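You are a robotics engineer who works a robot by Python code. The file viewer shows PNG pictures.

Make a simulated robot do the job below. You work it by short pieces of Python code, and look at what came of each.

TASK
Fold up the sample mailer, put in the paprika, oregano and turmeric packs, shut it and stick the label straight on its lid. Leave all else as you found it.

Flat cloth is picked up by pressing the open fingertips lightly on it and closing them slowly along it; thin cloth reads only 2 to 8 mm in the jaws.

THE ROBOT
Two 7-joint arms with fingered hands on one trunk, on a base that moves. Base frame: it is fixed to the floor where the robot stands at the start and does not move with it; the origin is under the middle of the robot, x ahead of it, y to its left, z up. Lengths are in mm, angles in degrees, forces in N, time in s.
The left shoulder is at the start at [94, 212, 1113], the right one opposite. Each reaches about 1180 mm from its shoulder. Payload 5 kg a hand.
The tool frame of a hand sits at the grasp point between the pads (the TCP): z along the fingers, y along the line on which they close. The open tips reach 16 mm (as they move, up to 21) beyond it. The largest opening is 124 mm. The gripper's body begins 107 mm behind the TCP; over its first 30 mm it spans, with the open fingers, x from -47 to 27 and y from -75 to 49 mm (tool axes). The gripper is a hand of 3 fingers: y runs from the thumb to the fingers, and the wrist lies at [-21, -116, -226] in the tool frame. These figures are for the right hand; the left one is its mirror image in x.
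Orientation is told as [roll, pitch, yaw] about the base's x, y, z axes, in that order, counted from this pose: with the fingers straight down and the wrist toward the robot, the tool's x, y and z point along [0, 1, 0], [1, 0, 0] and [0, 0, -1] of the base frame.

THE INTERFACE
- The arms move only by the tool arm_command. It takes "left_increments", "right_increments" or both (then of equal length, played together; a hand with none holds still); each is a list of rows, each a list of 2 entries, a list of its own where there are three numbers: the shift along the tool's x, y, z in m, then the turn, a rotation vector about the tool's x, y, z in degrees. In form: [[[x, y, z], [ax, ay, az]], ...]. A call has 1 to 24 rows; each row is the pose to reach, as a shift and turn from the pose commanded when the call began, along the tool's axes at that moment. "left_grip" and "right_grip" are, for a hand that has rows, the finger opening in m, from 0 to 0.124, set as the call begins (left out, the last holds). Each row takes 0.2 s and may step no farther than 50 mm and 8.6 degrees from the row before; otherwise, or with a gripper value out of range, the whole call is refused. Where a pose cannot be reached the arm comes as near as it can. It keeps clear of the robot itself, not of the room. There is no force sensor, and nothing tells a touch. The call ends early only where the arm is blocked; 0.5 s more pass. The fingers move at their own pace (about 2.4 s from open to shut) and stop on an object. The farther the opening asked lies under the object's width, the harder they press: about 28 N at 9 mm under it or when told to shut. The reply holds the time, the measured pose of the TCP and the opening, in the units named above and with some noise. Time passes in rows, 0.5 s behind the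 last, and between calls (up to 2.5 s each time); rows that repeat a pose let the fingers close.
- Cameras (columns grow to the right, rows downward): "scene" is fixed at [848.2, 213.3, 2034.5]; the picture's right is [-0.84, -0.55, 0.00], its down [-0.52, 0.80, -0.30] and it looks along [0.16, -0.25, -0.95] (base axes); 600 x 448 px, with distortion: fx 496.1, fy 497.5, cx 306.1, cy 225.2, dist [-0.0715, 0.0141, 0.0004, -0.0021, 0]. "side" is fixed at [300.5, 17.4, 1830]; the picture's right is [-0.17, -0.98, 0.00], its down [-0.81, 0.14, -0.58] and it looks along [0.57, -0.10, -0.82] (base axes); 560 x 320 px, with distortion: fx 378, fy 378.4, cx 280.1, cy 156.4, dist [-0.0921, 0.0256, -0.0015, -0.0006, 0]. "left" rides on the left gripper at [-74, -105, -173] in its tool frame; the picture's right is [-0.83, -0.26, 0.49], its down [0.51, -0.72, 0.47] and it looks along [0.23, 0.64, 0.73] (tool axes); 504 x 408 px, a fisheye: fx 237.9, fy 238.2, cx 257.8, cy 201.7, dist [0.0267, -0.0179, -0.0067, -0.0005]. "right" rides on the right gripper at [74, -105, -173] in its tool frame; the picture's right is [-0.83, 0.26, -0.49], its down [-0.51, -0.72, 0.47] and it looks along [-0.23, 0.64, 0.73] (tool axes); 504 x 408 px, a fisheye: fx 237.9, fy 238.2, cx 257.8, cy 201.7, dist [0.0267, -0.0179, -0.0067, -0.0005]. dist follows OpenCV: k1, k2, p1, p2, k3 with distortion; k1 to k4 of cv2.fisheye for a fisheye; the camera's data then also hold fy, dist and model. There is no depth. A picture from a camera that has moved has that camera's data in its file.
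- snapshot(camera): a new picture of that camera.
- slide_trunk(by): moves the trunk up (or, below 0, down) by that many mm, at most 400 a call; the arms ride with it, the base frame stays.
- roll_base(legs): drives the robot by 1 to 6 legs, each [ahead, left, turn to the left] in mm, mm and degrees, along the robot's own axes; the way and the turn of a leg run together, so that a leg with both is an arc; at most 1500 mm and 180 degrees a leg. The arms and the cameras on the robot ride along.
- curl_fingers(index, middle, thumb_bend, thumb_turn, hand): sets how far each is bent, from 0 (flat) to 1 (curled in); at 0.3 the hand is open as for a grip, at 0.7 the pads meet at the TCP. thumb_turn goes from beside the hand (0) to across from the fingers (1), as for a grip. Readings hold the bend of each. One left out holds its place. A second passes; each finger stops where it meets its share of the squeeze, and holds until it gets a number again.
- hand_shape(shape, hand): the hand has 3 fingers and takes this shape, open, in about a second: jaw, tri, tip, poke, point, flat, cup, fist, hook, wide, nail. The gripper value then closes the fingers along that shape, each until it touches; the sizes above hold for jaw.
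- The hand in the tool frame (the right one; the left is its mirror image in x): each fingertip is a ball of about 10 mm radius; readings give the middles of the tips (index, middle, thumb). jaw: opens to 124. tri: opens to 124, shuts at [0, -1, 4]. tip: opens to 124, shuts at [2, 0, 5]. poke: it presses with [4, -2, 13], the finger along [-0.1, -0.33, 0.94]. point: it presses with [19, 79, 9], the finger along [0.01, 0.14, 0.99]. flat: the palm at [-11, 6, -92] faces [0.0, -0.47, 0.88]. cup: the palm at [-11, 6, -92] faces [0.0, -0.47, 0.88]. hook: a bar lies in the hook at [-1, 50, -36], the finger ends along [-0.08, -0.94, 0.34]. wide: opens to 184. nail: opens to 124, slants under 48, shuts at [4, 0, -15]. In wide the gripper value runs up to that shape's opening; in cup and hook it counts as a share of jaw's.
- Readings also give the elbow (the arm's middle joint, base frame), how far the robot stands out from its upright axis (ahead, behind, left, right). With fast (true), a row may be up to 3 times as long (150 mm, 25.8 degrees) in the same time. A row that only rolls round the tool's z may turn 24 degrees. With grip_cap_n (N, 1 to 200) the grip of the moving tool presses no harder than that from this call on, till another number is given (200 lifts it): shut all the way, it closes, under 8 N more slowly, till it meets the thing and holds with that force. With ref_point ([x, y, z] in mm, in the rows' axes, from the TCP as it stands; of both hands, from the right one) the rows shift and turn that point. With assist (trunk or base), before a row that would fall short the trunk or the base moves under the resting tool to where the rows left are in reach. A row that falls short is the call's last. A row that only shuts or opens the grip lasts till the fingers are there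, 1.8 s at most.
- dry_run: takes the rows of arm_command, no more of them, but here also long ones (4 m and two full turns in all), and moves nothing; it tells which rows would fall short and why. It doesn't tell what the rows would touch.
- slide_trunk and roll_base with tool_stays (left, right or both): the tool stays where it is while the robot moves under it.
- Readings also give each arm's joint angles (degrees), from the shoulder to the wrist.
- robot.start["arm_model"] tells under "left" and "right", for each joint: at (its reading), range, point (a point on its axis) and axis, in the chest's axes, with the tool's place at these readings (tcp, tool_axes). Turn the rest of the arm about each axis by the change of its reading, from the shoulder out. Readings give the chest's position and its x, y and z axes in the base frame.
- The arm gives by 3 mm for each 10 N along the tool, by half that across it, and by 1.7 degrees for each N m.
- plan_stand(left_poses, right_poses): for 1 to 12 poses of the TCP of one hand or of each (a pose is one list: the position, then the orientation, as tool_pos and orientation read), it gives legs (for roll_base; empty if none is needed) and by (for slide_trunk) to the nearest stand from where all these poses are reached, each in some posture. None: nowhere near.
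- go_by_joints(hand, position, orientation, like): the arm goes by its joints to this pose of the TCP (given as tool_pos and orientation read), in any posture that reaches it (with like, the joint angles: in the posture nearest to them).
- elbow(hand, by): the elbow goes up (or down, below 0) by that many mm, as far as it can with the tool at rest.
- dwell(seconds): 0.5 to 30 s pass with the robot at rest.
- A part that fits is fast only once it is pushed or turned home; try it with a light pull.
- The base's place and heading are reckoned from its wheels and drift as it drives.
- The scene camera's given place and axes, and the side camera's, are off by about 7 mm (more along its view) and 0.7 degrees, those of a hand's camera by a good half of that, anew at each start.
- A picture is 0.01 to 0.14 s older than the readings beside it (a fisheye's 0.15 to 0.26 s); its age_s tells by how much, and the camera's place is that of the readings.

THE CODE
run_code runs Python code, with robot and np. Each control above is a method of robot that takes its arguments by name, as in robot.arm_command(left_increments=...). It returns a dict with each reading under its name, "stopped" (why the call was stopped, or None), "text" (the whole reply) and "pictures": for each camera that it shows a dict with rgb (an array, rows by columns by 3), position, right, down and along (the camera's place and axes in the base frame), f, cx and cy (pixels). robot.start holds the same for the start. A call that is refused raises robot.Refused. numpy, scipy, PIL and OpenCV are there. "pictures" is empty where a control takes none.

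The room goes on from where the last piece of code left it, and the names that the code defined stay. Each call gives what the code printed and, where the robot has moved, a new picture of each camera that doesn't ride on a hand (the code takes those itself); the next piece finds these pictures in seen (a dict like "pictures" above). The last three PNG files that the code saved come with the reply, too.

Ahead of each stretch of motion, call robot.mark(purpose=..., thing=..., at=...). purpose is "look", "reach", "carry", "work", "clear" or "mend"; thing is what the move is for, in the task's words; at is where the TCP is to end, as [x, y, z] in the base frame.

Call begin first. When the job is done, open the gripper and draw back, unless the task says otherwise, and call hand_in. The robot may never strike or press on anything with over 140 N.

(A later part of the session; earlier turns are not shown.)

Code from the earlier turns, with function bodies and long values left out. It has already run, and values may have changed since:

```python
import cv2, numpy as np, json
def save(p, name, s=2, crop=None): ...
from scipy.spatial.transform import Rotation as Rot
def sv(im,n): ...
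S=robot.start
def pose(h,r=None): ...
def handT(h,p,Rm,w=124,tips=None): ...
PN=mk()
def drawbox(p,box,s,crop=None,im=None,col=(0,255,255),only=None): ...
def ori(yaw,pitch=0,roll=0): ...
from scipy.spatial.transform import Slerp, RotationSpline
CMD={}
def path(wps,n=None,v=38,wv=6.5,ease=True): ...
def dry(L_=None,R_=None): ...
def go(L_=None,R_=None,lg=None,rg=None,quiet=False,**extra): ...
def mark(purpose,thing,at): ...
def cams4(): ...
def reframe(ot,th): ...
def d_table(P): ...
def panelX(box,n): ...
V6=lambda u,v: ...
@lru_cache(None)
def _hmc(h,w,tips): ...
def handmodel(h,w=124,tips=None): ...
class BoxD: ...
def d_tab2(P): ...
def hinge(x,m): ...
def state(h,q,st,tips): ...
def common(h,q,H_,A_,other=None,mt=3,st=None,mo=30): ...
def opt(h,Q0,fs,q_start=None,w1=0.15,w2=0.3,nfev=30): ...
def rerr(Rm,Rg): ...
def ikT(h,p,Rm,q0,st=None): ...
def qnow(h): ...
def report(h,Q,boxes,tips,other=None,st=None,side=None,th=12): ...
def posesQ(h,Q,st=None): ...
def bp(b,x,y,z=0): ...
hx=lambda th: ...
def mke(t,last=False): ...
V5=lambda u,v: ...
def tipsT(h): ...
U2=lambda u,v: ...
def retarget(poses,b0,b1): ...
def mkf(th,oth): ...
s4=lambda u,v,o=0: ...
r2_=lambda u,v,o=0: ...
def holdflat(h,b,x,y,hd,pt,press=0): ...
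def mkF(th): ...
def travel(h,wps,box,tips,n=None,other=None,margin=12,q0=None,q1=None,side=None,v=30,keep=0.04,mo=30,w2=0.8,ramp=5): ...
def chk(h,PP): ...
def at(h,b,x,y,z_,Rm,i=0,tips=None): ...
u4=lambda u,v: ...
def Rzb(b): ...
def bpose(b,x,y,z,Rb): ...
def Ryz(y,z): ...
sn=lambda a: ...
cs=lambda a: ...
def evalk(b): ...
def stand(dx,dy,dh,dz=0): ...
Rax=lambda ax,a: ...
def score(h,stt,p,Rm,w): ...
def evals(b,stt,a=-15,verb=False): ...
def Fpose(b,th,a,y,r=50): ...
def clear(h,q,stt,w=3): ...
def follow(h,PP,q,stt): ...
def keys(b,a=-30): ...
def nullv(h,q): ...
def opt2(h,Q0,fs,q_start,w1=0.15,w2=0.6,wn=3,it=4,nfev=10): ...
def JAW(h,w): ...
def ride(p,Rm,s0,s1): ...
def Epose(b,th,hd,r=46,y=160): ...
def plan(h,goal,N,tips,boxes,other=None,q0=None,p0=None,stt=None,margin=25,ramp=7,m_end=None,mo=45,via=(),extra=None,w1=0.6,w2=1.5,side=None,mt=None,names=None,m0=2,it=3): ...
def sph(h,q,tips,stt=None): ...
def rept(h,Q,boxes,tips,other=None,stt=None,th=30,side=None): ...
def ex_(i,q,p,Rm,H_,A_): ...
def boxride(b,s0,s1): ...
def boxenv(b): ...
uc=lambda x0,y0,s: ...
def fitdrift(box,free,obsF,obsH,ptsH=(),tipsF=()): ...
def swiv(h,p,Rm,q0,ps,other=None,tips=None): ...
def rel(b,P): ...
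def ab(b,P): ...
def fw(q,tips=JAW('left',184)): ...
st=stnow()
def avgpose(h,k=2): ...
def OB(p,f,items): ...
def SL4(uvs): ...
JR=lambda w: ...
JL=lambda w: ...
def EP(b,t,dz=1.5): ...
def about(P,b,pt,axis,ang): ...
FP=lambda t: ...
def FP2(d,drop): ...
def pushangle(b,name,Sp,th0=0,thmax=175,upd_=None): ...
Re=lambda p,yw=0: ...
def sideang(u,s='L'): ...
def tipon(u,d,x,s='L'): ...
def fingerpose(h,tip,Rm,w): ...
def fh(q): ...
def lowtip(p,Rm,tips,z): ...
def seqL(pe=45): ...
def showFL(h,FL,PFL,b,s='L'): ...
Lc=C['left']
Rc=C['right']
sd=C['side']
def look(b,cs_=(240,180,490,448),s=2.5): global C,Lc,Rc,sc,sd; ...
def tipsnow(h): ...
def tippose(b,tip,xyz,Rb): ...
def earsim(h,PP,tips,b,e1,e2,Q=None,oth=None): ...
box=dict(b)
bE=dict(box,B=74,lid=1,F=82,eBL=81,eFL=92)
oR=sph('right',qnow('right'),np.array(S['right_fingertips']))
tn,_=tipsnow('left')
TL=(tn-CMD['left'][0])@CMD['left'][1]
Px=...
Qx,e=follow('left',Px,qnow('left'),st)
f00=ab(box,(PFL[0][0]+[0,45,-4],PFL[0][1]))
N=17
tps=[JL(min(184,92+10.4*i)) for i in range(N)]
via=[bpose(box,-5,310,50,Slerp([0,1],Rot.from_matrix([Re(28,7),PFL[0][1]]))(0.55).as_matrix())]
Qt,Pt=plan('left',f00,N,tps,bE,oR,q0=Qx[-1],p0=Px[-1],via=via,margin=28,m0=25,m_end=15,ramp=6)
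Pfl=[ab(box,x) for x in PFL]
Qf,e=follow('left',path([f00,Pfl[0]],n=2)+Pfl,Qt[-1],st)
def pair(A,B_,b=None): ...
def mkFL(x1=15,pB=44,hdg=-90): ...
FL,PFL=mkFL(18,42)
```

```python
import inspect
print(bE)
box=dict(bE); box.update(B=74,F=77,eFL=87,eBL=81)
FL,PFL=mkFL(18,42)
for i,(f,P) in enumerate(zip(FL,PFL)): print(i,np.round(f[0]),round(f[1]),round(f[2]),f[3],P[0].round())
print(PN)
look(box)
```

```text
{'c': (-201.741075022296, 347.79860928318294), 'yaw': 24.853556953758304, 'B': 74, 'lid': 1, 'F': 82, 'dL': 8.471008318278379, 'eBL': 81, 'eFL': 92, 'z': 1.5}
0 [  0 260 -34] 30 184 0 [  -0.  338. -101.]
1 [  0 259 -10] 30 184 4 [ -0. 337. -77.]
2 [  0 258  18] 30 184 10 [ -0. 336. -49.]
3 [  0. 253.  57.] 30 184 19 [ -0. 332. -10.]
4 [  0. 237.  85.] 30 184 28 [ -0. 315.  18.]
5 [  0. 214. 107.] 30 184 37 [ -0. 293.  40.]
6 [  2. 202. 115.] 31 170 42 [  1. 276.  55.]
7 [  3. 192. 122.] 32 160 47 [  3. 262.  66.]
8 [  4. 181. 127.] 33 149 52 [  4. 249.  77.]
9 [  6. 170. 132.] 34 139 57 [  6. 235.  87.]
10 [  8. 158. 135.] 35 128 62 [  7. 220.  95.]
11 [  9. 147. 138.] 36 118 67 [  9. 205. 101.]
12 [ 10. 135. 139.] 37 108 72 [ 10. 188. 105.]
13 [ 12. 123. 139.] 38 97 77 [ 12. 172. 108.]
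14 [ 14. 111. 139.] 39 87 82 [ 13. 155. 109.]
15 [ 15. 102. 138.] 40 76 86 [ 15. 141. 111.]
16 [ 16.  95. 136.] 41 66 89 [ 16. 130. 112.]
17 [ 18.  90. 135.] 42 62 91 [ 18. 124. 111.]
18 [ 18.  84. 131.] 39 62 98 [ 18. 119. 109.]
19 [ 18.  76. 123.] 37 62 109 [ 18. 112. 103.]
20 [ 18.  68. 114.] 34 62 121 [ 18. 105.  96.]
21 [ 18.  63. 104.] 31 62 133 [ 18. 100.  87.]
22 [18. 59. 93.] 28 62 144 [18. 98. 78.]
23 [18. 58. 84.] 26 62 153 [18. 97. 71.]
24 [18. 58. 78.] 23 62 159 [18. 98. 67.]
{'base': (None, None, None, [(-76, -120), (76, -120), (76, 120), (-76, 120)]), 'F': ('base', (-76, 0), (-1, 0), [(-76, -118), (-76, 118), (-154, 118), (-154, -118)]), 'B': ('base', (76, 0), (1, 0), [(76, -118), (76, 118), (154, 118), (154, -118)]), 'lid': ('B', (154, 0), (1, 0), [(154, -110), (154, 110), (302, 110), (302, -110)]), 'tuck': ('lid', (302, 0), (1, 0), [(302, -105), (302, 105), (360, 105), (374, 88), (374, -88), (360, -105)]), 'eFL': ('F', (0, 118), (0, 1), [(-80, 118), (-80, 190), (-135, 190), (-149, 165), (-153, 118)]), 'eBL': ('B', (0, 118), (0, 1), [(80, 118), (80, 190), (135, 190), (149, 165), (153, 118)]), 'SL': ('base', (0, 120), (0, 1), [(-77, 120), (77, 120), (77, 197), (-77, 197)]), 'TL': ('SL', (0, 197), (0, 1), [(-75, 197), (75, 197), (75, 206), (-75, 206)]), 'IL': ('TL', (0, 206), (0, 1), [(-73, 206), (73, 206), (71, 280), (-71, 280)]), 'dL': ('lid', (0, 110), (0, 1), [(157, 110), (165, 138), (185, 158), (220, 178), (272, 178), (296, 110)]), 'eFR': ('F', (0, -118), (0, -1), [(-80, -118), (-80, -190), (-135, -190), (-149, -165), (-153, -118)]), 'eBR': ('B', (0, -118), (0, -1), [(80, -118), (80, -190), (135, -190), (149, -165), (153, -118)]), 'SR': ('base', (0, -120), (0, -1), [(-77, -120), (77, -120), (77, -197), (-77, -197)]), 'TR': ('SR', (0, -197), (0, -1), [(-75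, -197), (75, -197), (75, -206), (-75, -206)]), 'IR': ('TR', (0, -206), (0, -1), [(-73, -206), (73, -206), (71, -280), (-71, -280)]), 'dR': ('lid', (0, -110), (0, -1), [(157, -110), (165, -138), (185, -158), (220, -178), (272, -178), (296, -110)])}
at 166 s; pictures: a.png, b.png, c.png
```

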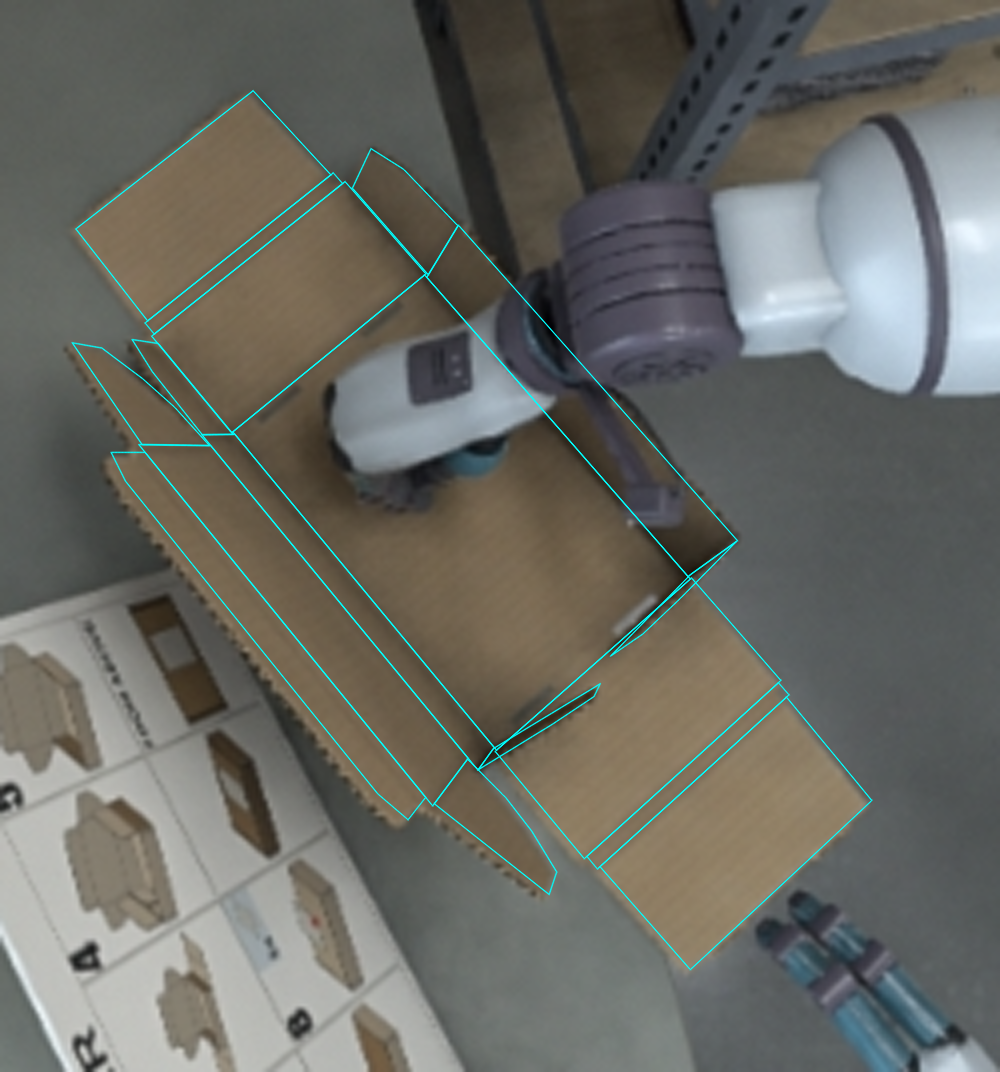

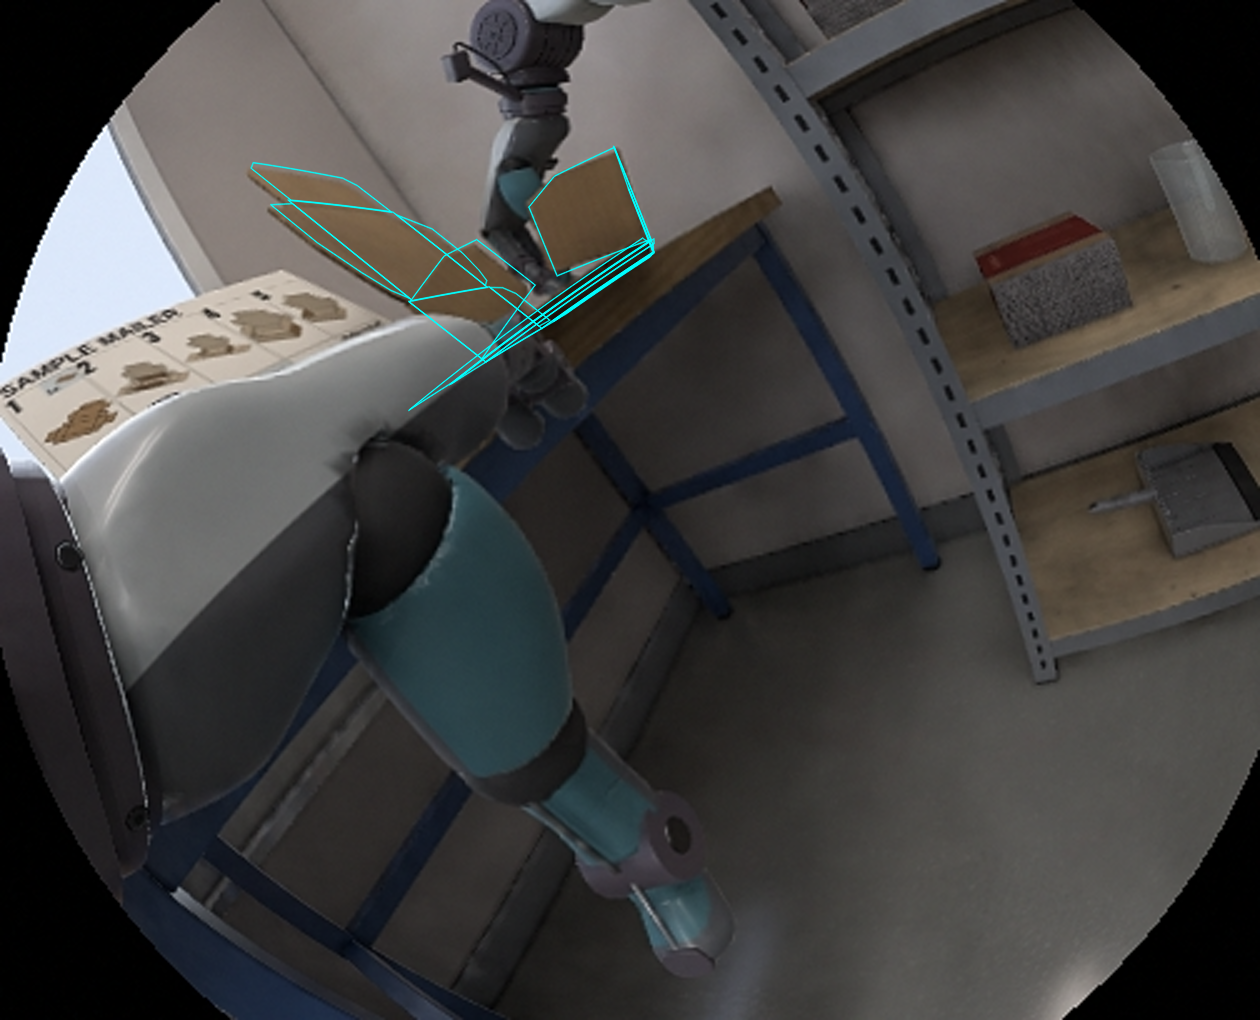

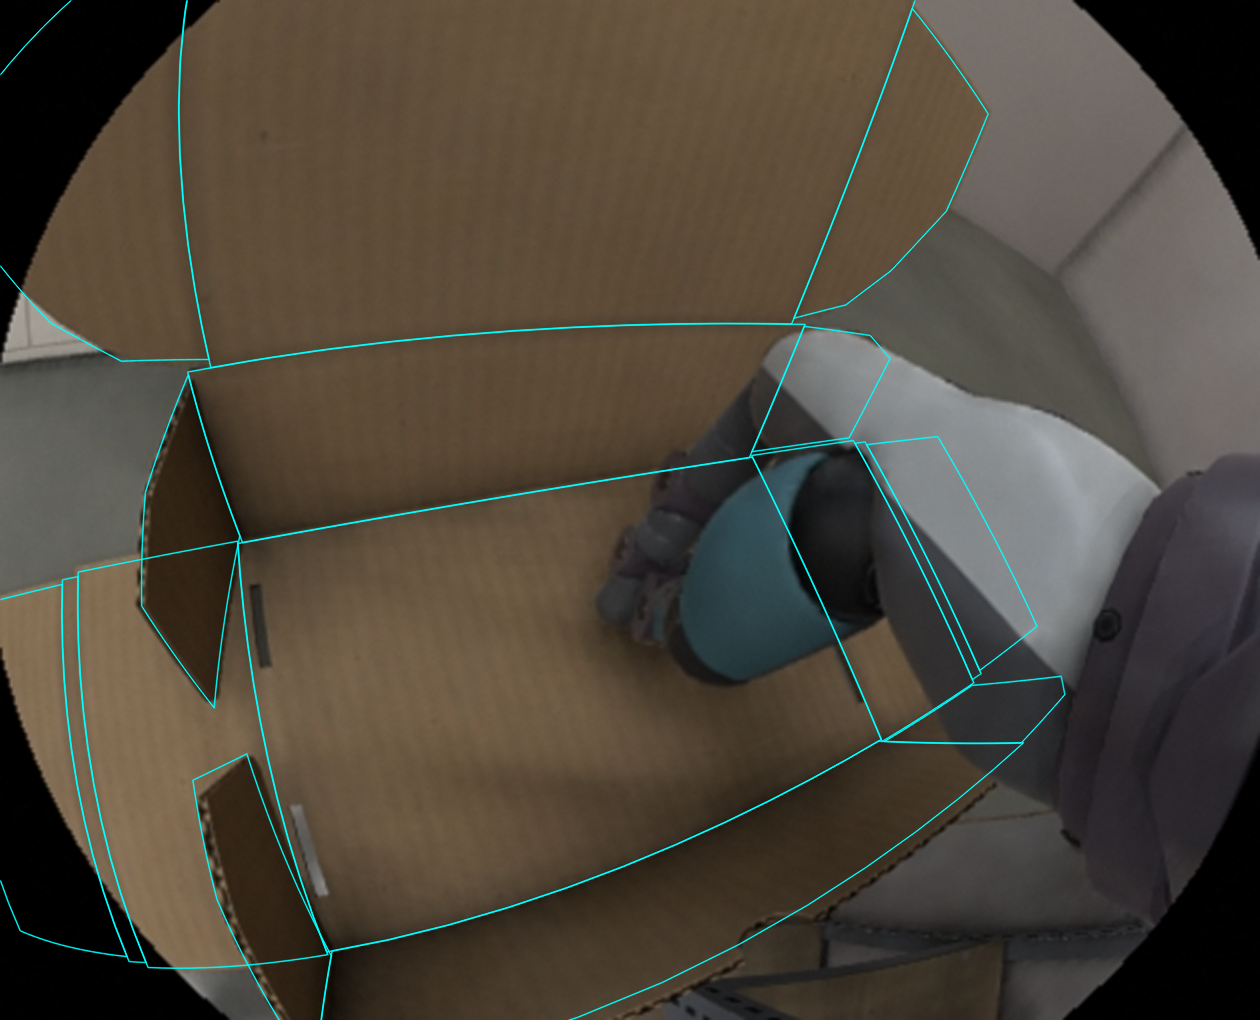

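```python
Pfl=[ab(box,P) for P in PFL]
print(CMD['left'][0].round(), f00[0].round())
A=path([CMD['left'],Pfl[0]],n=2)+Pfl[1:6]
Bp=Pfl[6:18]
print(chk('left',A), chk('left',A+Bp))
t=dry(A+Bp)
if 'short' not in t or 'no row' in t.lower() or 'none' in t.lower(): pass
showFL('left',FL[:18],PFL[:18],box)
```

```text
[-363.  696. -105.] [-363.  696. -105.]
(40, np.float64(0.0)) (40, np.float64(1.0))
  dry: every row is in reach
0 [  0 260 -34] [  -0.  338. -101.] 184 thumb [ 437. -136.] IL:-1#16 table:44
4 [  0 259 -10] [ -0. 337. -77.] 184 thumb [ 436. -112.] IL:-7#17 table:43
10 [  0 258  18] [ -0. 336. -49.] 184 thumb [435. -84.] IL:-7#17 
19 [  0. 253.  57.] [ -0. 332. -10.] 184 thumb [431. -45.] IL:-4#18 
28 [  0. 237.  85.] [ -0. 315.  18.] 184 thumb [414. -17.] IL:-1#19 
37 [  0. 214. 107.] [ -0. 293.  40.] 184 thumb [392.   5.] IL:-1#19 
42 [  2. 202. 115.] [  1. 276.  55.] 170.0 thumb [365.  18.] IL:-1#19 
47 [  3. 192. 122.] [  3. 262.  66.] 159.6 thumb [344.  27.] IL:-1#19 
52 [  4. 181. 127.] [  4. 249.  77.] 149.2 thumb [323.  36.] IL:-0#19 
57 [  6. 170. 132.] [  6. 235.  87.] 138.8 thumb [302.  44.] IL:-0#19 
62 [  8. 158. 135.] [  7. 220.  95.] 128.4 thumb [280.  52.] IL:-0#19 
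67 [  9. 147. 138.] [  9. 205. 101.] 118.0 thumb [259.  58.] IL:-0#19 
72 [ 10. 135. 139.] [ 10. 188. 105.] 107.6 thumb [238.  64.] IL:-0#19 
77 [ 12. 123. 139.] [ 12. 172. 108.] 97.2 thumb [216.  69.] IL:-0#19 
82 [ 14. 111. 139.] [ 13. 155. 109.] 86.8 thumb [195.  73.] IL:-0#19 
86 [ 15. 102. 138.] [ 15. 141. 111.] 76.39999999999999 thumb [177.  77.] IL:-0#19 
89 [ 16.  95. 136.] [ 16. 130. 112.] 66.0 thumb [161.  81.] IL:-0#19 
91 [ 18.  90. 135.] [ 18. 124. 111.] 62 thumb [153.  81.] IL:-0#19 eBL:14#26
at 166 s; pictures: scene, side
```

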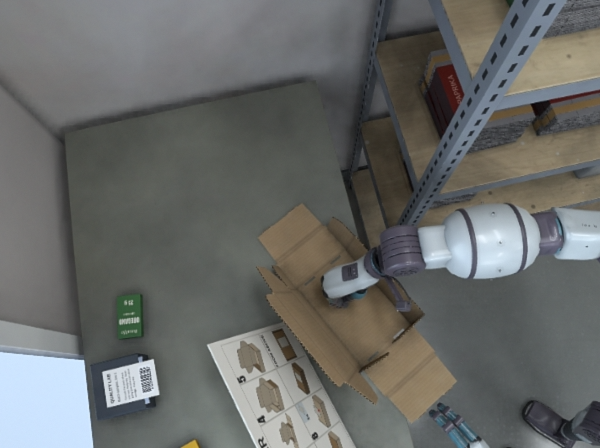

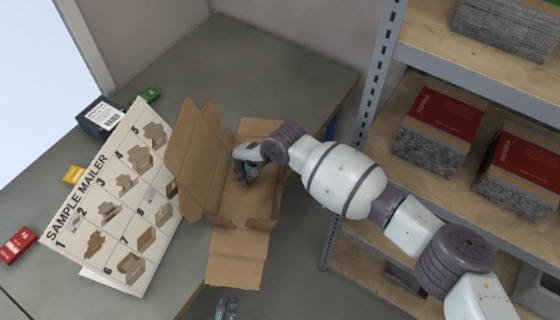

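```python
mark('work','sample mailer, near side wall',Bp[-1][0])
r=go(A,quiet=True)
C1=cams4()
r=go(Bp,lg=62)
print(tipsnow('left').round())
b91=dict(box,**sideang(91)); look(b91)
```

```text
t 171.0 stopped: None base [-22.6, -51.3, -0.2]
left T [-237.4  468.   111.6] [  0.2 -42.1 -65.1] w 50.0 wide q [ 60  51 -61 116 -14 -41  76] elb [-237. 1126.  212.]
right T [-183.8  329.6   18. ] [  9.4   4.8 -14.4] w 0.0 jaw q [ 88  13 -72  55  71 -54   7] elb [-721.  397.  280.]
  left meas-cmd [0.1 0.3 0.2] [-0.  -0.2  0.2] tips [[-8, 28, 3], [17, 34, 2], [-1, -29, 2]]
  right meas-cmd [-1.2 -1.4  5.4] [-0.6 -0.4 -0.1] tips [[10, 2, 3], [-16, 4, 4], [-3, 5, -1]]
Traceback (most recent call last):
  File "code147", line 5, in <module>
    print(tipsnow('left').round())
          ^^^^^^^^^^^^^^^^^^^^^
AttributeError: 'tuple' object has no attribute 'round'. Did you mean: 'count'?
at 172 s; pictures: scene, side
```

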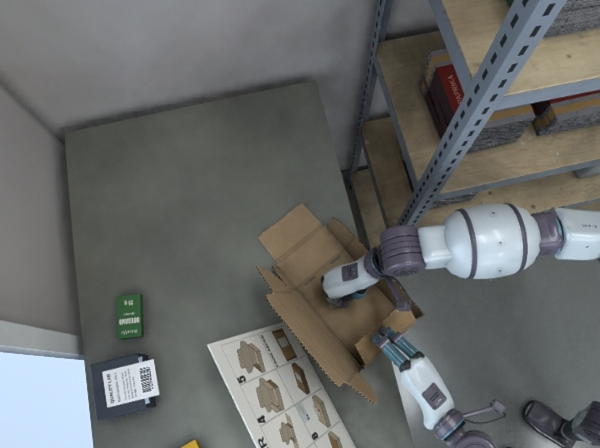

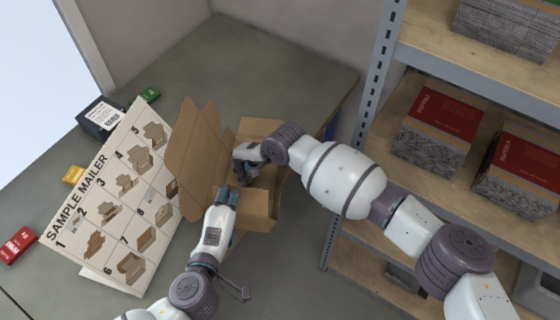

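```python
print(tipsnow('left'))
b91=dict(box,**sideang(91)); look(b91)
```

```text
(array([[-228.57434437,  430.48435328,  136.        ],
       [-208.04771056,  443.54794024,  134.        ],
       [-248.58712482,  493.16200973,   79.        ]]), {'stopped': None, 'text': 'every row is in reach\nleft fingertips at the last pose, as now bent (base frame): [[776.0, 48.0, 988.0], [780.0, 72.0, 986.0], [716.0, 75.0, 931.0]]', 'every row is in reach': '', 'left fingertips at the last pose, as now bent (base frame)': [[776.0, 48.0, 988.0], [780.0, 72.0, 986.0], [716.0, 75.0, 931.0]], 'pictures': {}})
at 172 s; pictures: scene, side, a.png, b.png, c.png
```

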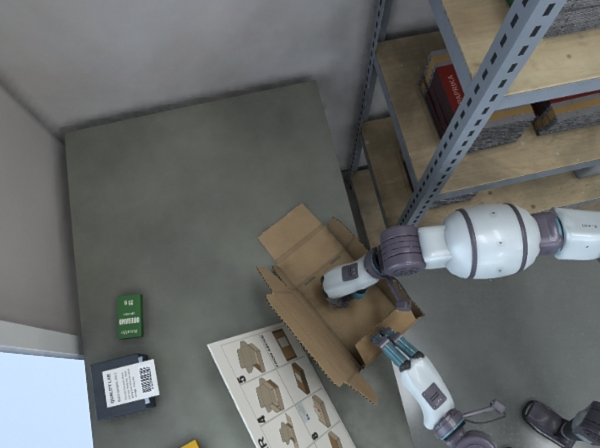

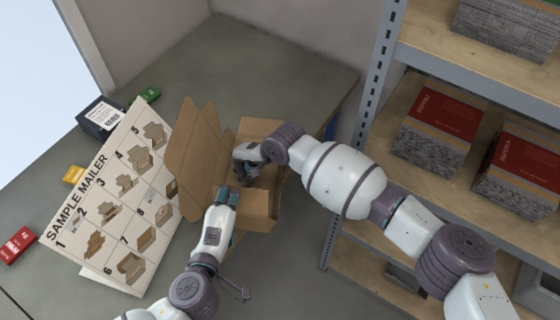

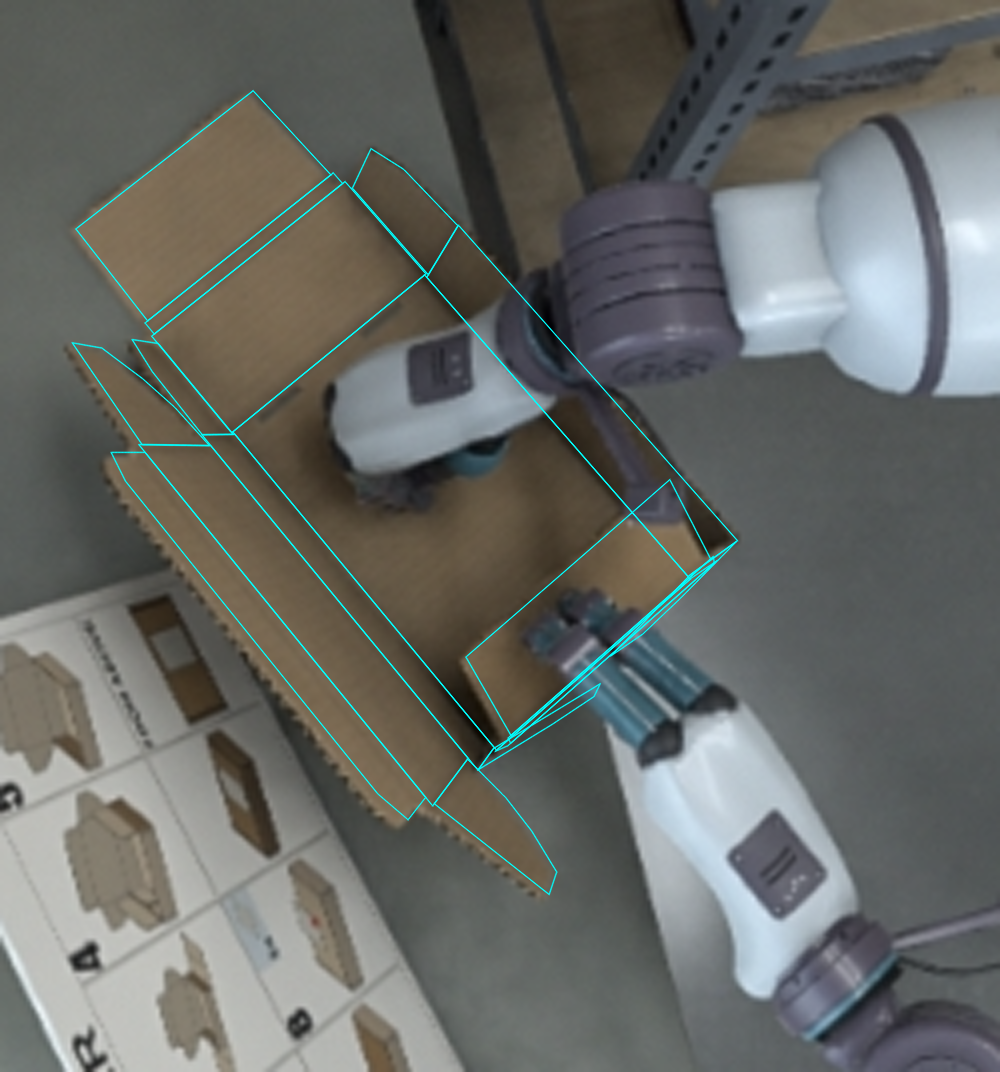

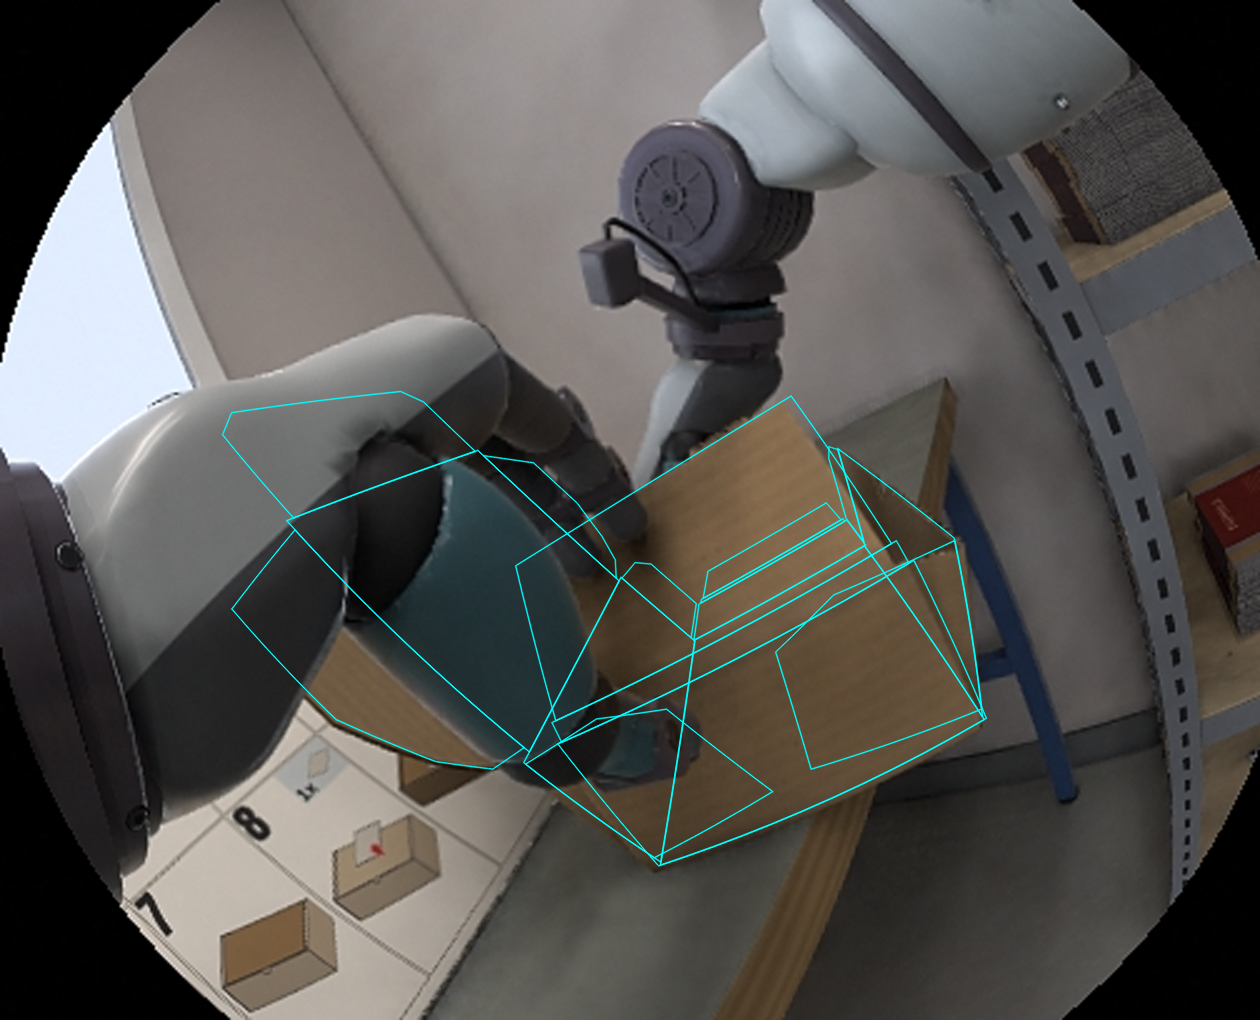

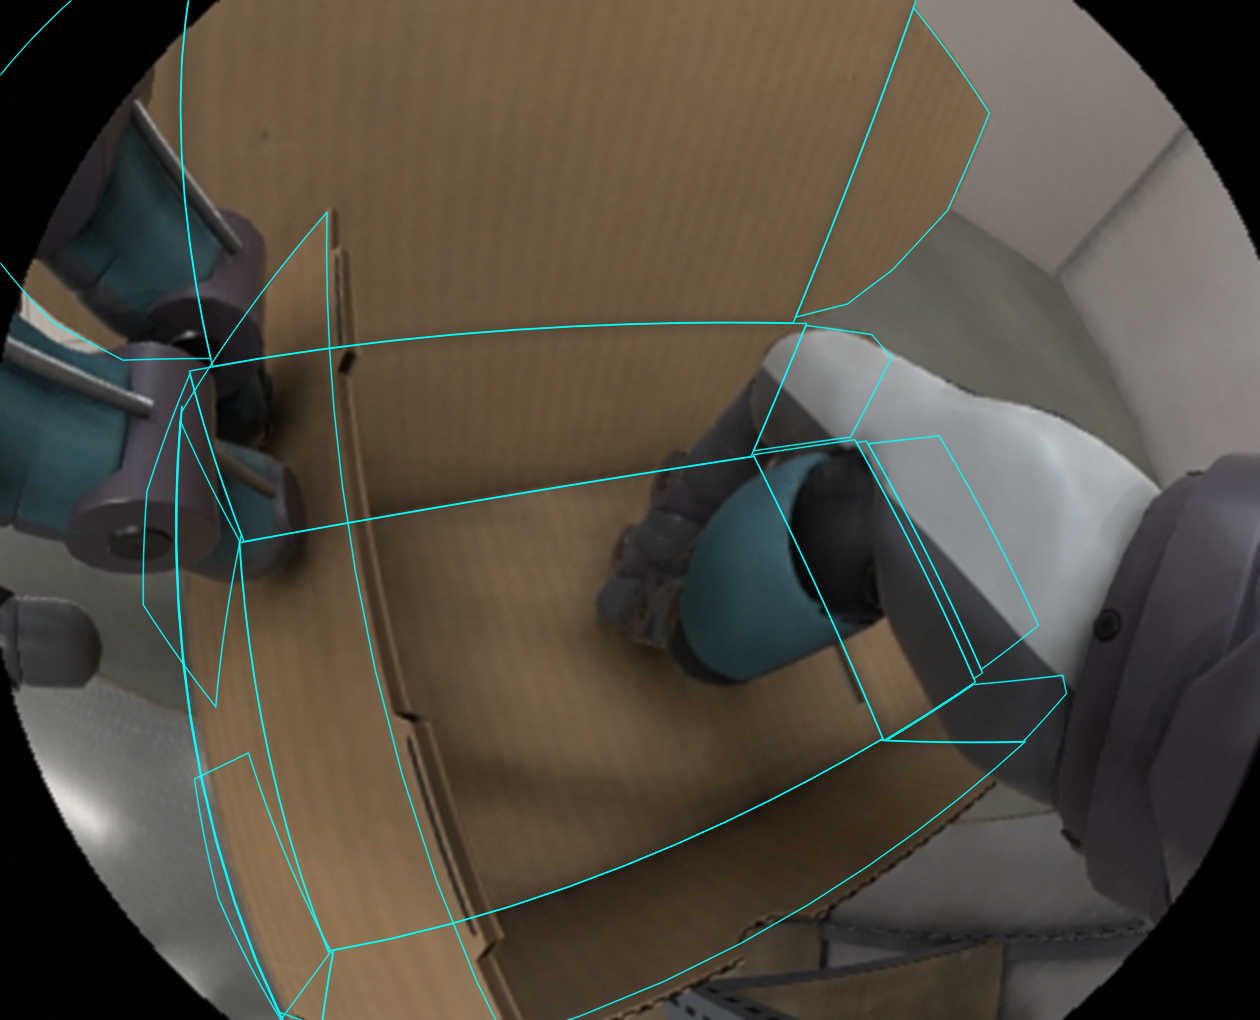

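```python
tt=tipsnow('left')[0]; p,Rm=pose('left'); print(((tt-p)@Rm).round(1))
print([rel(box,(t,Rm))[0].round(1) for t in tt])
print(JAW('left',62))
print(S['text'] if 'text' in S else S.keys())
sv(drawbox(sd,b91,5,(140,90,340,290)),'a.png')
save(Lc,'b.png',4,(200,140,420,360)); save(Rc,'c.png',3,(0,50,280,408))
```

```text
[[ -7.8  44.4   7.2]
 [ 16.3  40.6   6.6]
 [  0.4 -42.3   5.7]]
[array([ 10.4,  86.3, 136. ]), array([ 34.5,  89.5, 134. ]), array([ 18.6, 151.6,  79. ])]
[[ -8.5  40.5   5. ]
 [ 16.   41.    5. ]
 [ -0.  -41.5   3. ]]
clock: 171.0
left_tool_pos: [742.2, 66.5, 963.6]
left_orientation: [0.2, -42.1, -17.0]
left_grip_width: 50.0
left_shape: wide
left_bend: [0.59, 0.55, 0.55, 1.0]
left_fingertips: [[-8.3, 28.3, 2.8], [16.6, 34.3, 2.3], [-0.9, -29.1, 2.0]]
left_joint angles: [60.2, 50.6, -61.0, 115.5, -14.2, -41.3, 75.5]
left_elbow: [252.8, 506.3, 1064.5]
right_tool_pos: [881.0, 13.9, 870.0]
right_orientation: [9.4, 4.8, 33.7]
right_grip_width: 0.0
right_shape: jaw
right_bend: [0.72, 0.71, 0.72, 1.0]
right_fingertips: [[9.7, 2.2, 2.9], [-16.0, 4.3, 4.0], [-2.7, 4.9, -0.6]]
right_joint angles: [88.2, 13.1, -72.3, 55.3, 70.7, -54.4, 7.3]
right_elbow: [472.2, -341.0, 1131.9]
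left joints allow a turn about the tool's z of: [300.0, -150.0]
trunk travel left (down, up): [-492.0, 72.0]
robot x, y, heading: [-22.6, -51.3, -0.2]
stands out: [978.0, 260.0, 652.0, 380.0]
chest position: [10.7, -54.0, 1311.8]
chest axes: [[0.9361, -0.0028, -0.3516], [0.003, 1.0, 0.0001], [0.3516, -0.0011, 0.9361]]
at 172 s; pictures: scene, side, a.png, b.png, c.png
```

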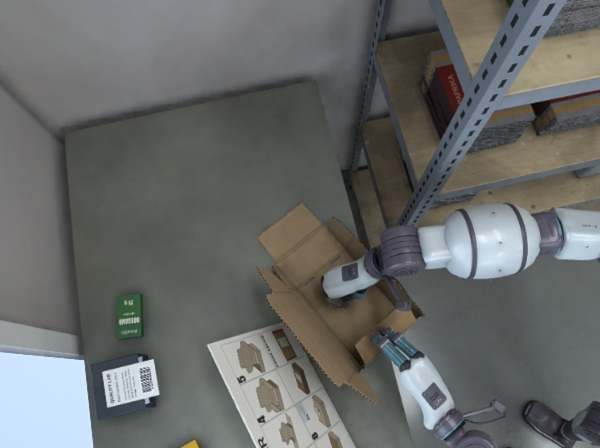

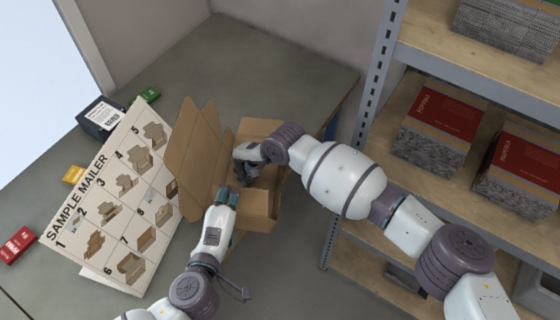

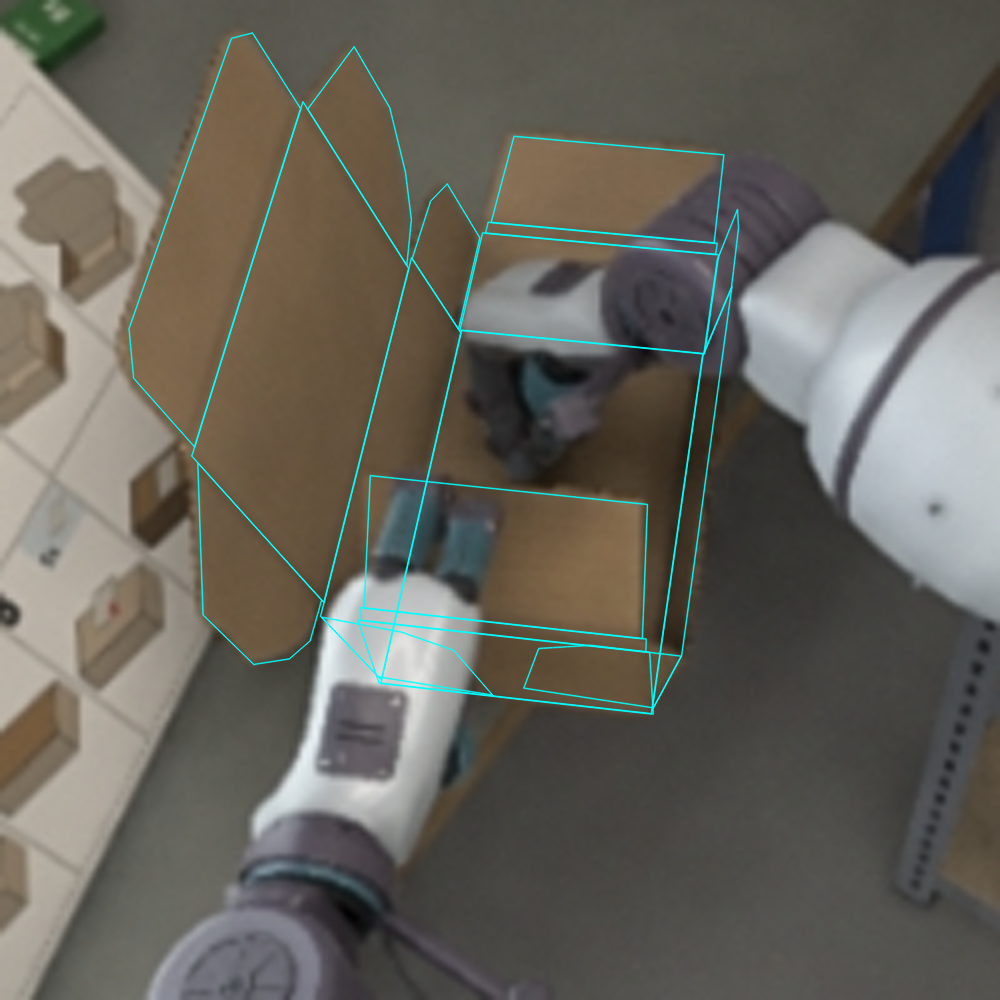

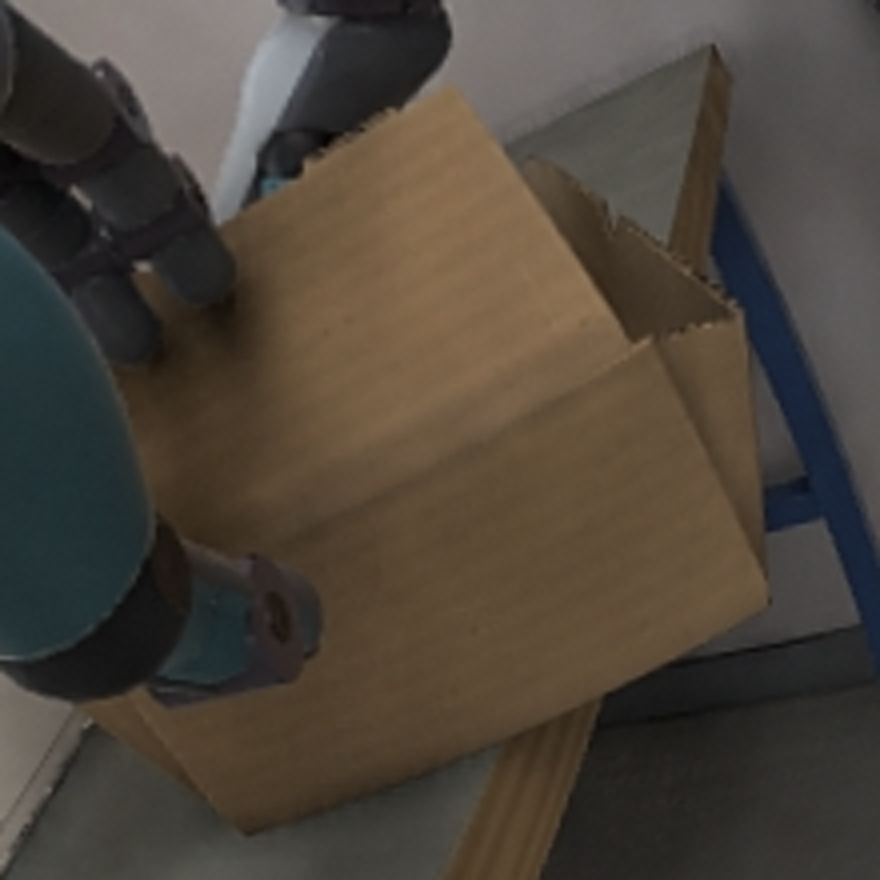

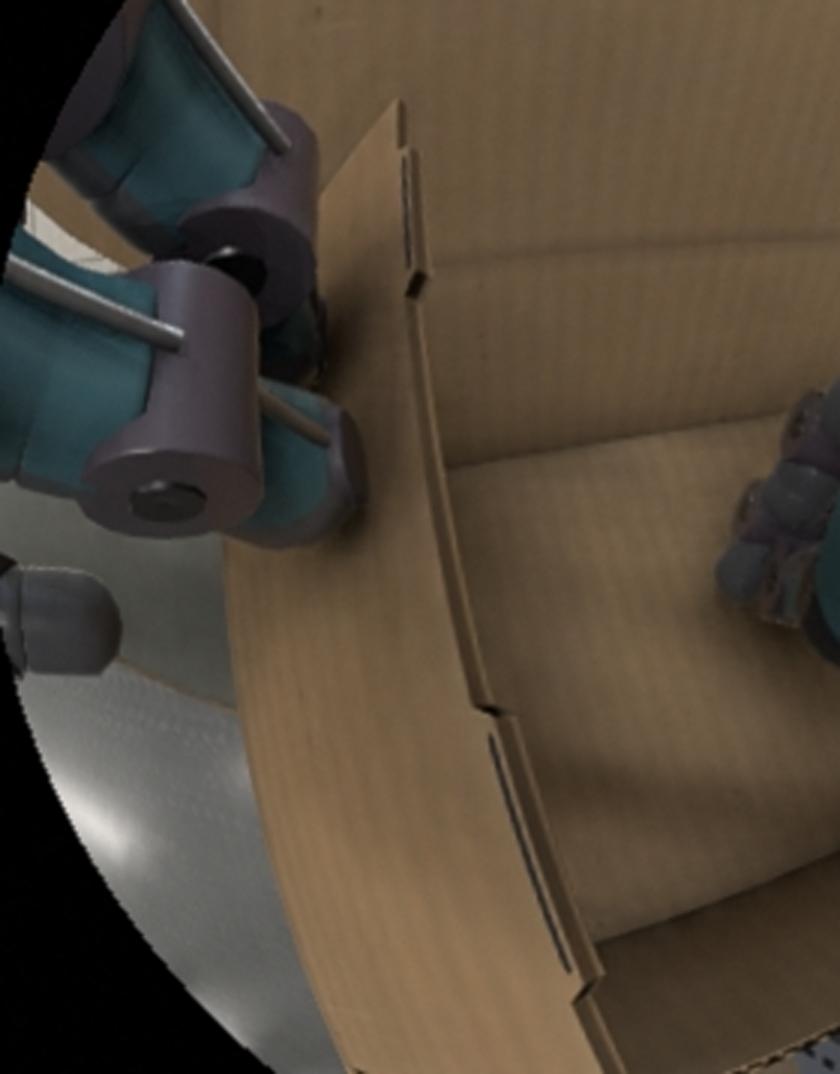

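```python
Cp=Pfl[18:25]
print(chk('left',Cp)); 
mark('work','sample mailer, near inner flap',Cp[-1][0])
r=go(Cp)
tt=tipsnow('left')[0]; p,Rm=pose('left'); print(((tt-p)@Rm).round(1)); print([rel(box,(t,Rm))[0].round(1) for t in tt])
b159=dict(box,**sideang(159)); look(b159)
```

```text
(10, np.float64(2.7))
t 174.0 stopped: None base [-22.6, -51.3, -0.2]
left T [-227.1  444.2   77.5] [  0.7 -24.6 -65.6] w 62.5 wide q [ 75  48 -71 108  14 -47  61] elb [-208. 1065.  258.]
right T [-185.9  330.6   17.6] [  9.5   4.8 -14.4] w 0.0 jaw q [ 88  13 -72  55  71 -54   7] elb [-721.  396.  279.]
  left meas-cmd [-0.7  0.4 10.7] [-1.2 -1.2 -0.1] tips [[-9, 40, 6], [15, 40, 2], [-1, -42, 4]]
  right meas-cmd [-3.3 -0.3  5. ] [-0.5 -0.4 -0.1] tips [[10, 2, 3], [-16, 6, 5], [-2, 6, -1]]
[[ -7.4  37.3  17.5]
 [ 16.   36.2  15.1]
 [  0.8 -45.6  13.8]]
[array([10. , 56.9, 77. ]), array([33.5, 58.9, 79. ]), array([ 18.8, 133.9,  46. ])]
at 174 s; pictures: scene, side, a.png, b.png, c.png
```

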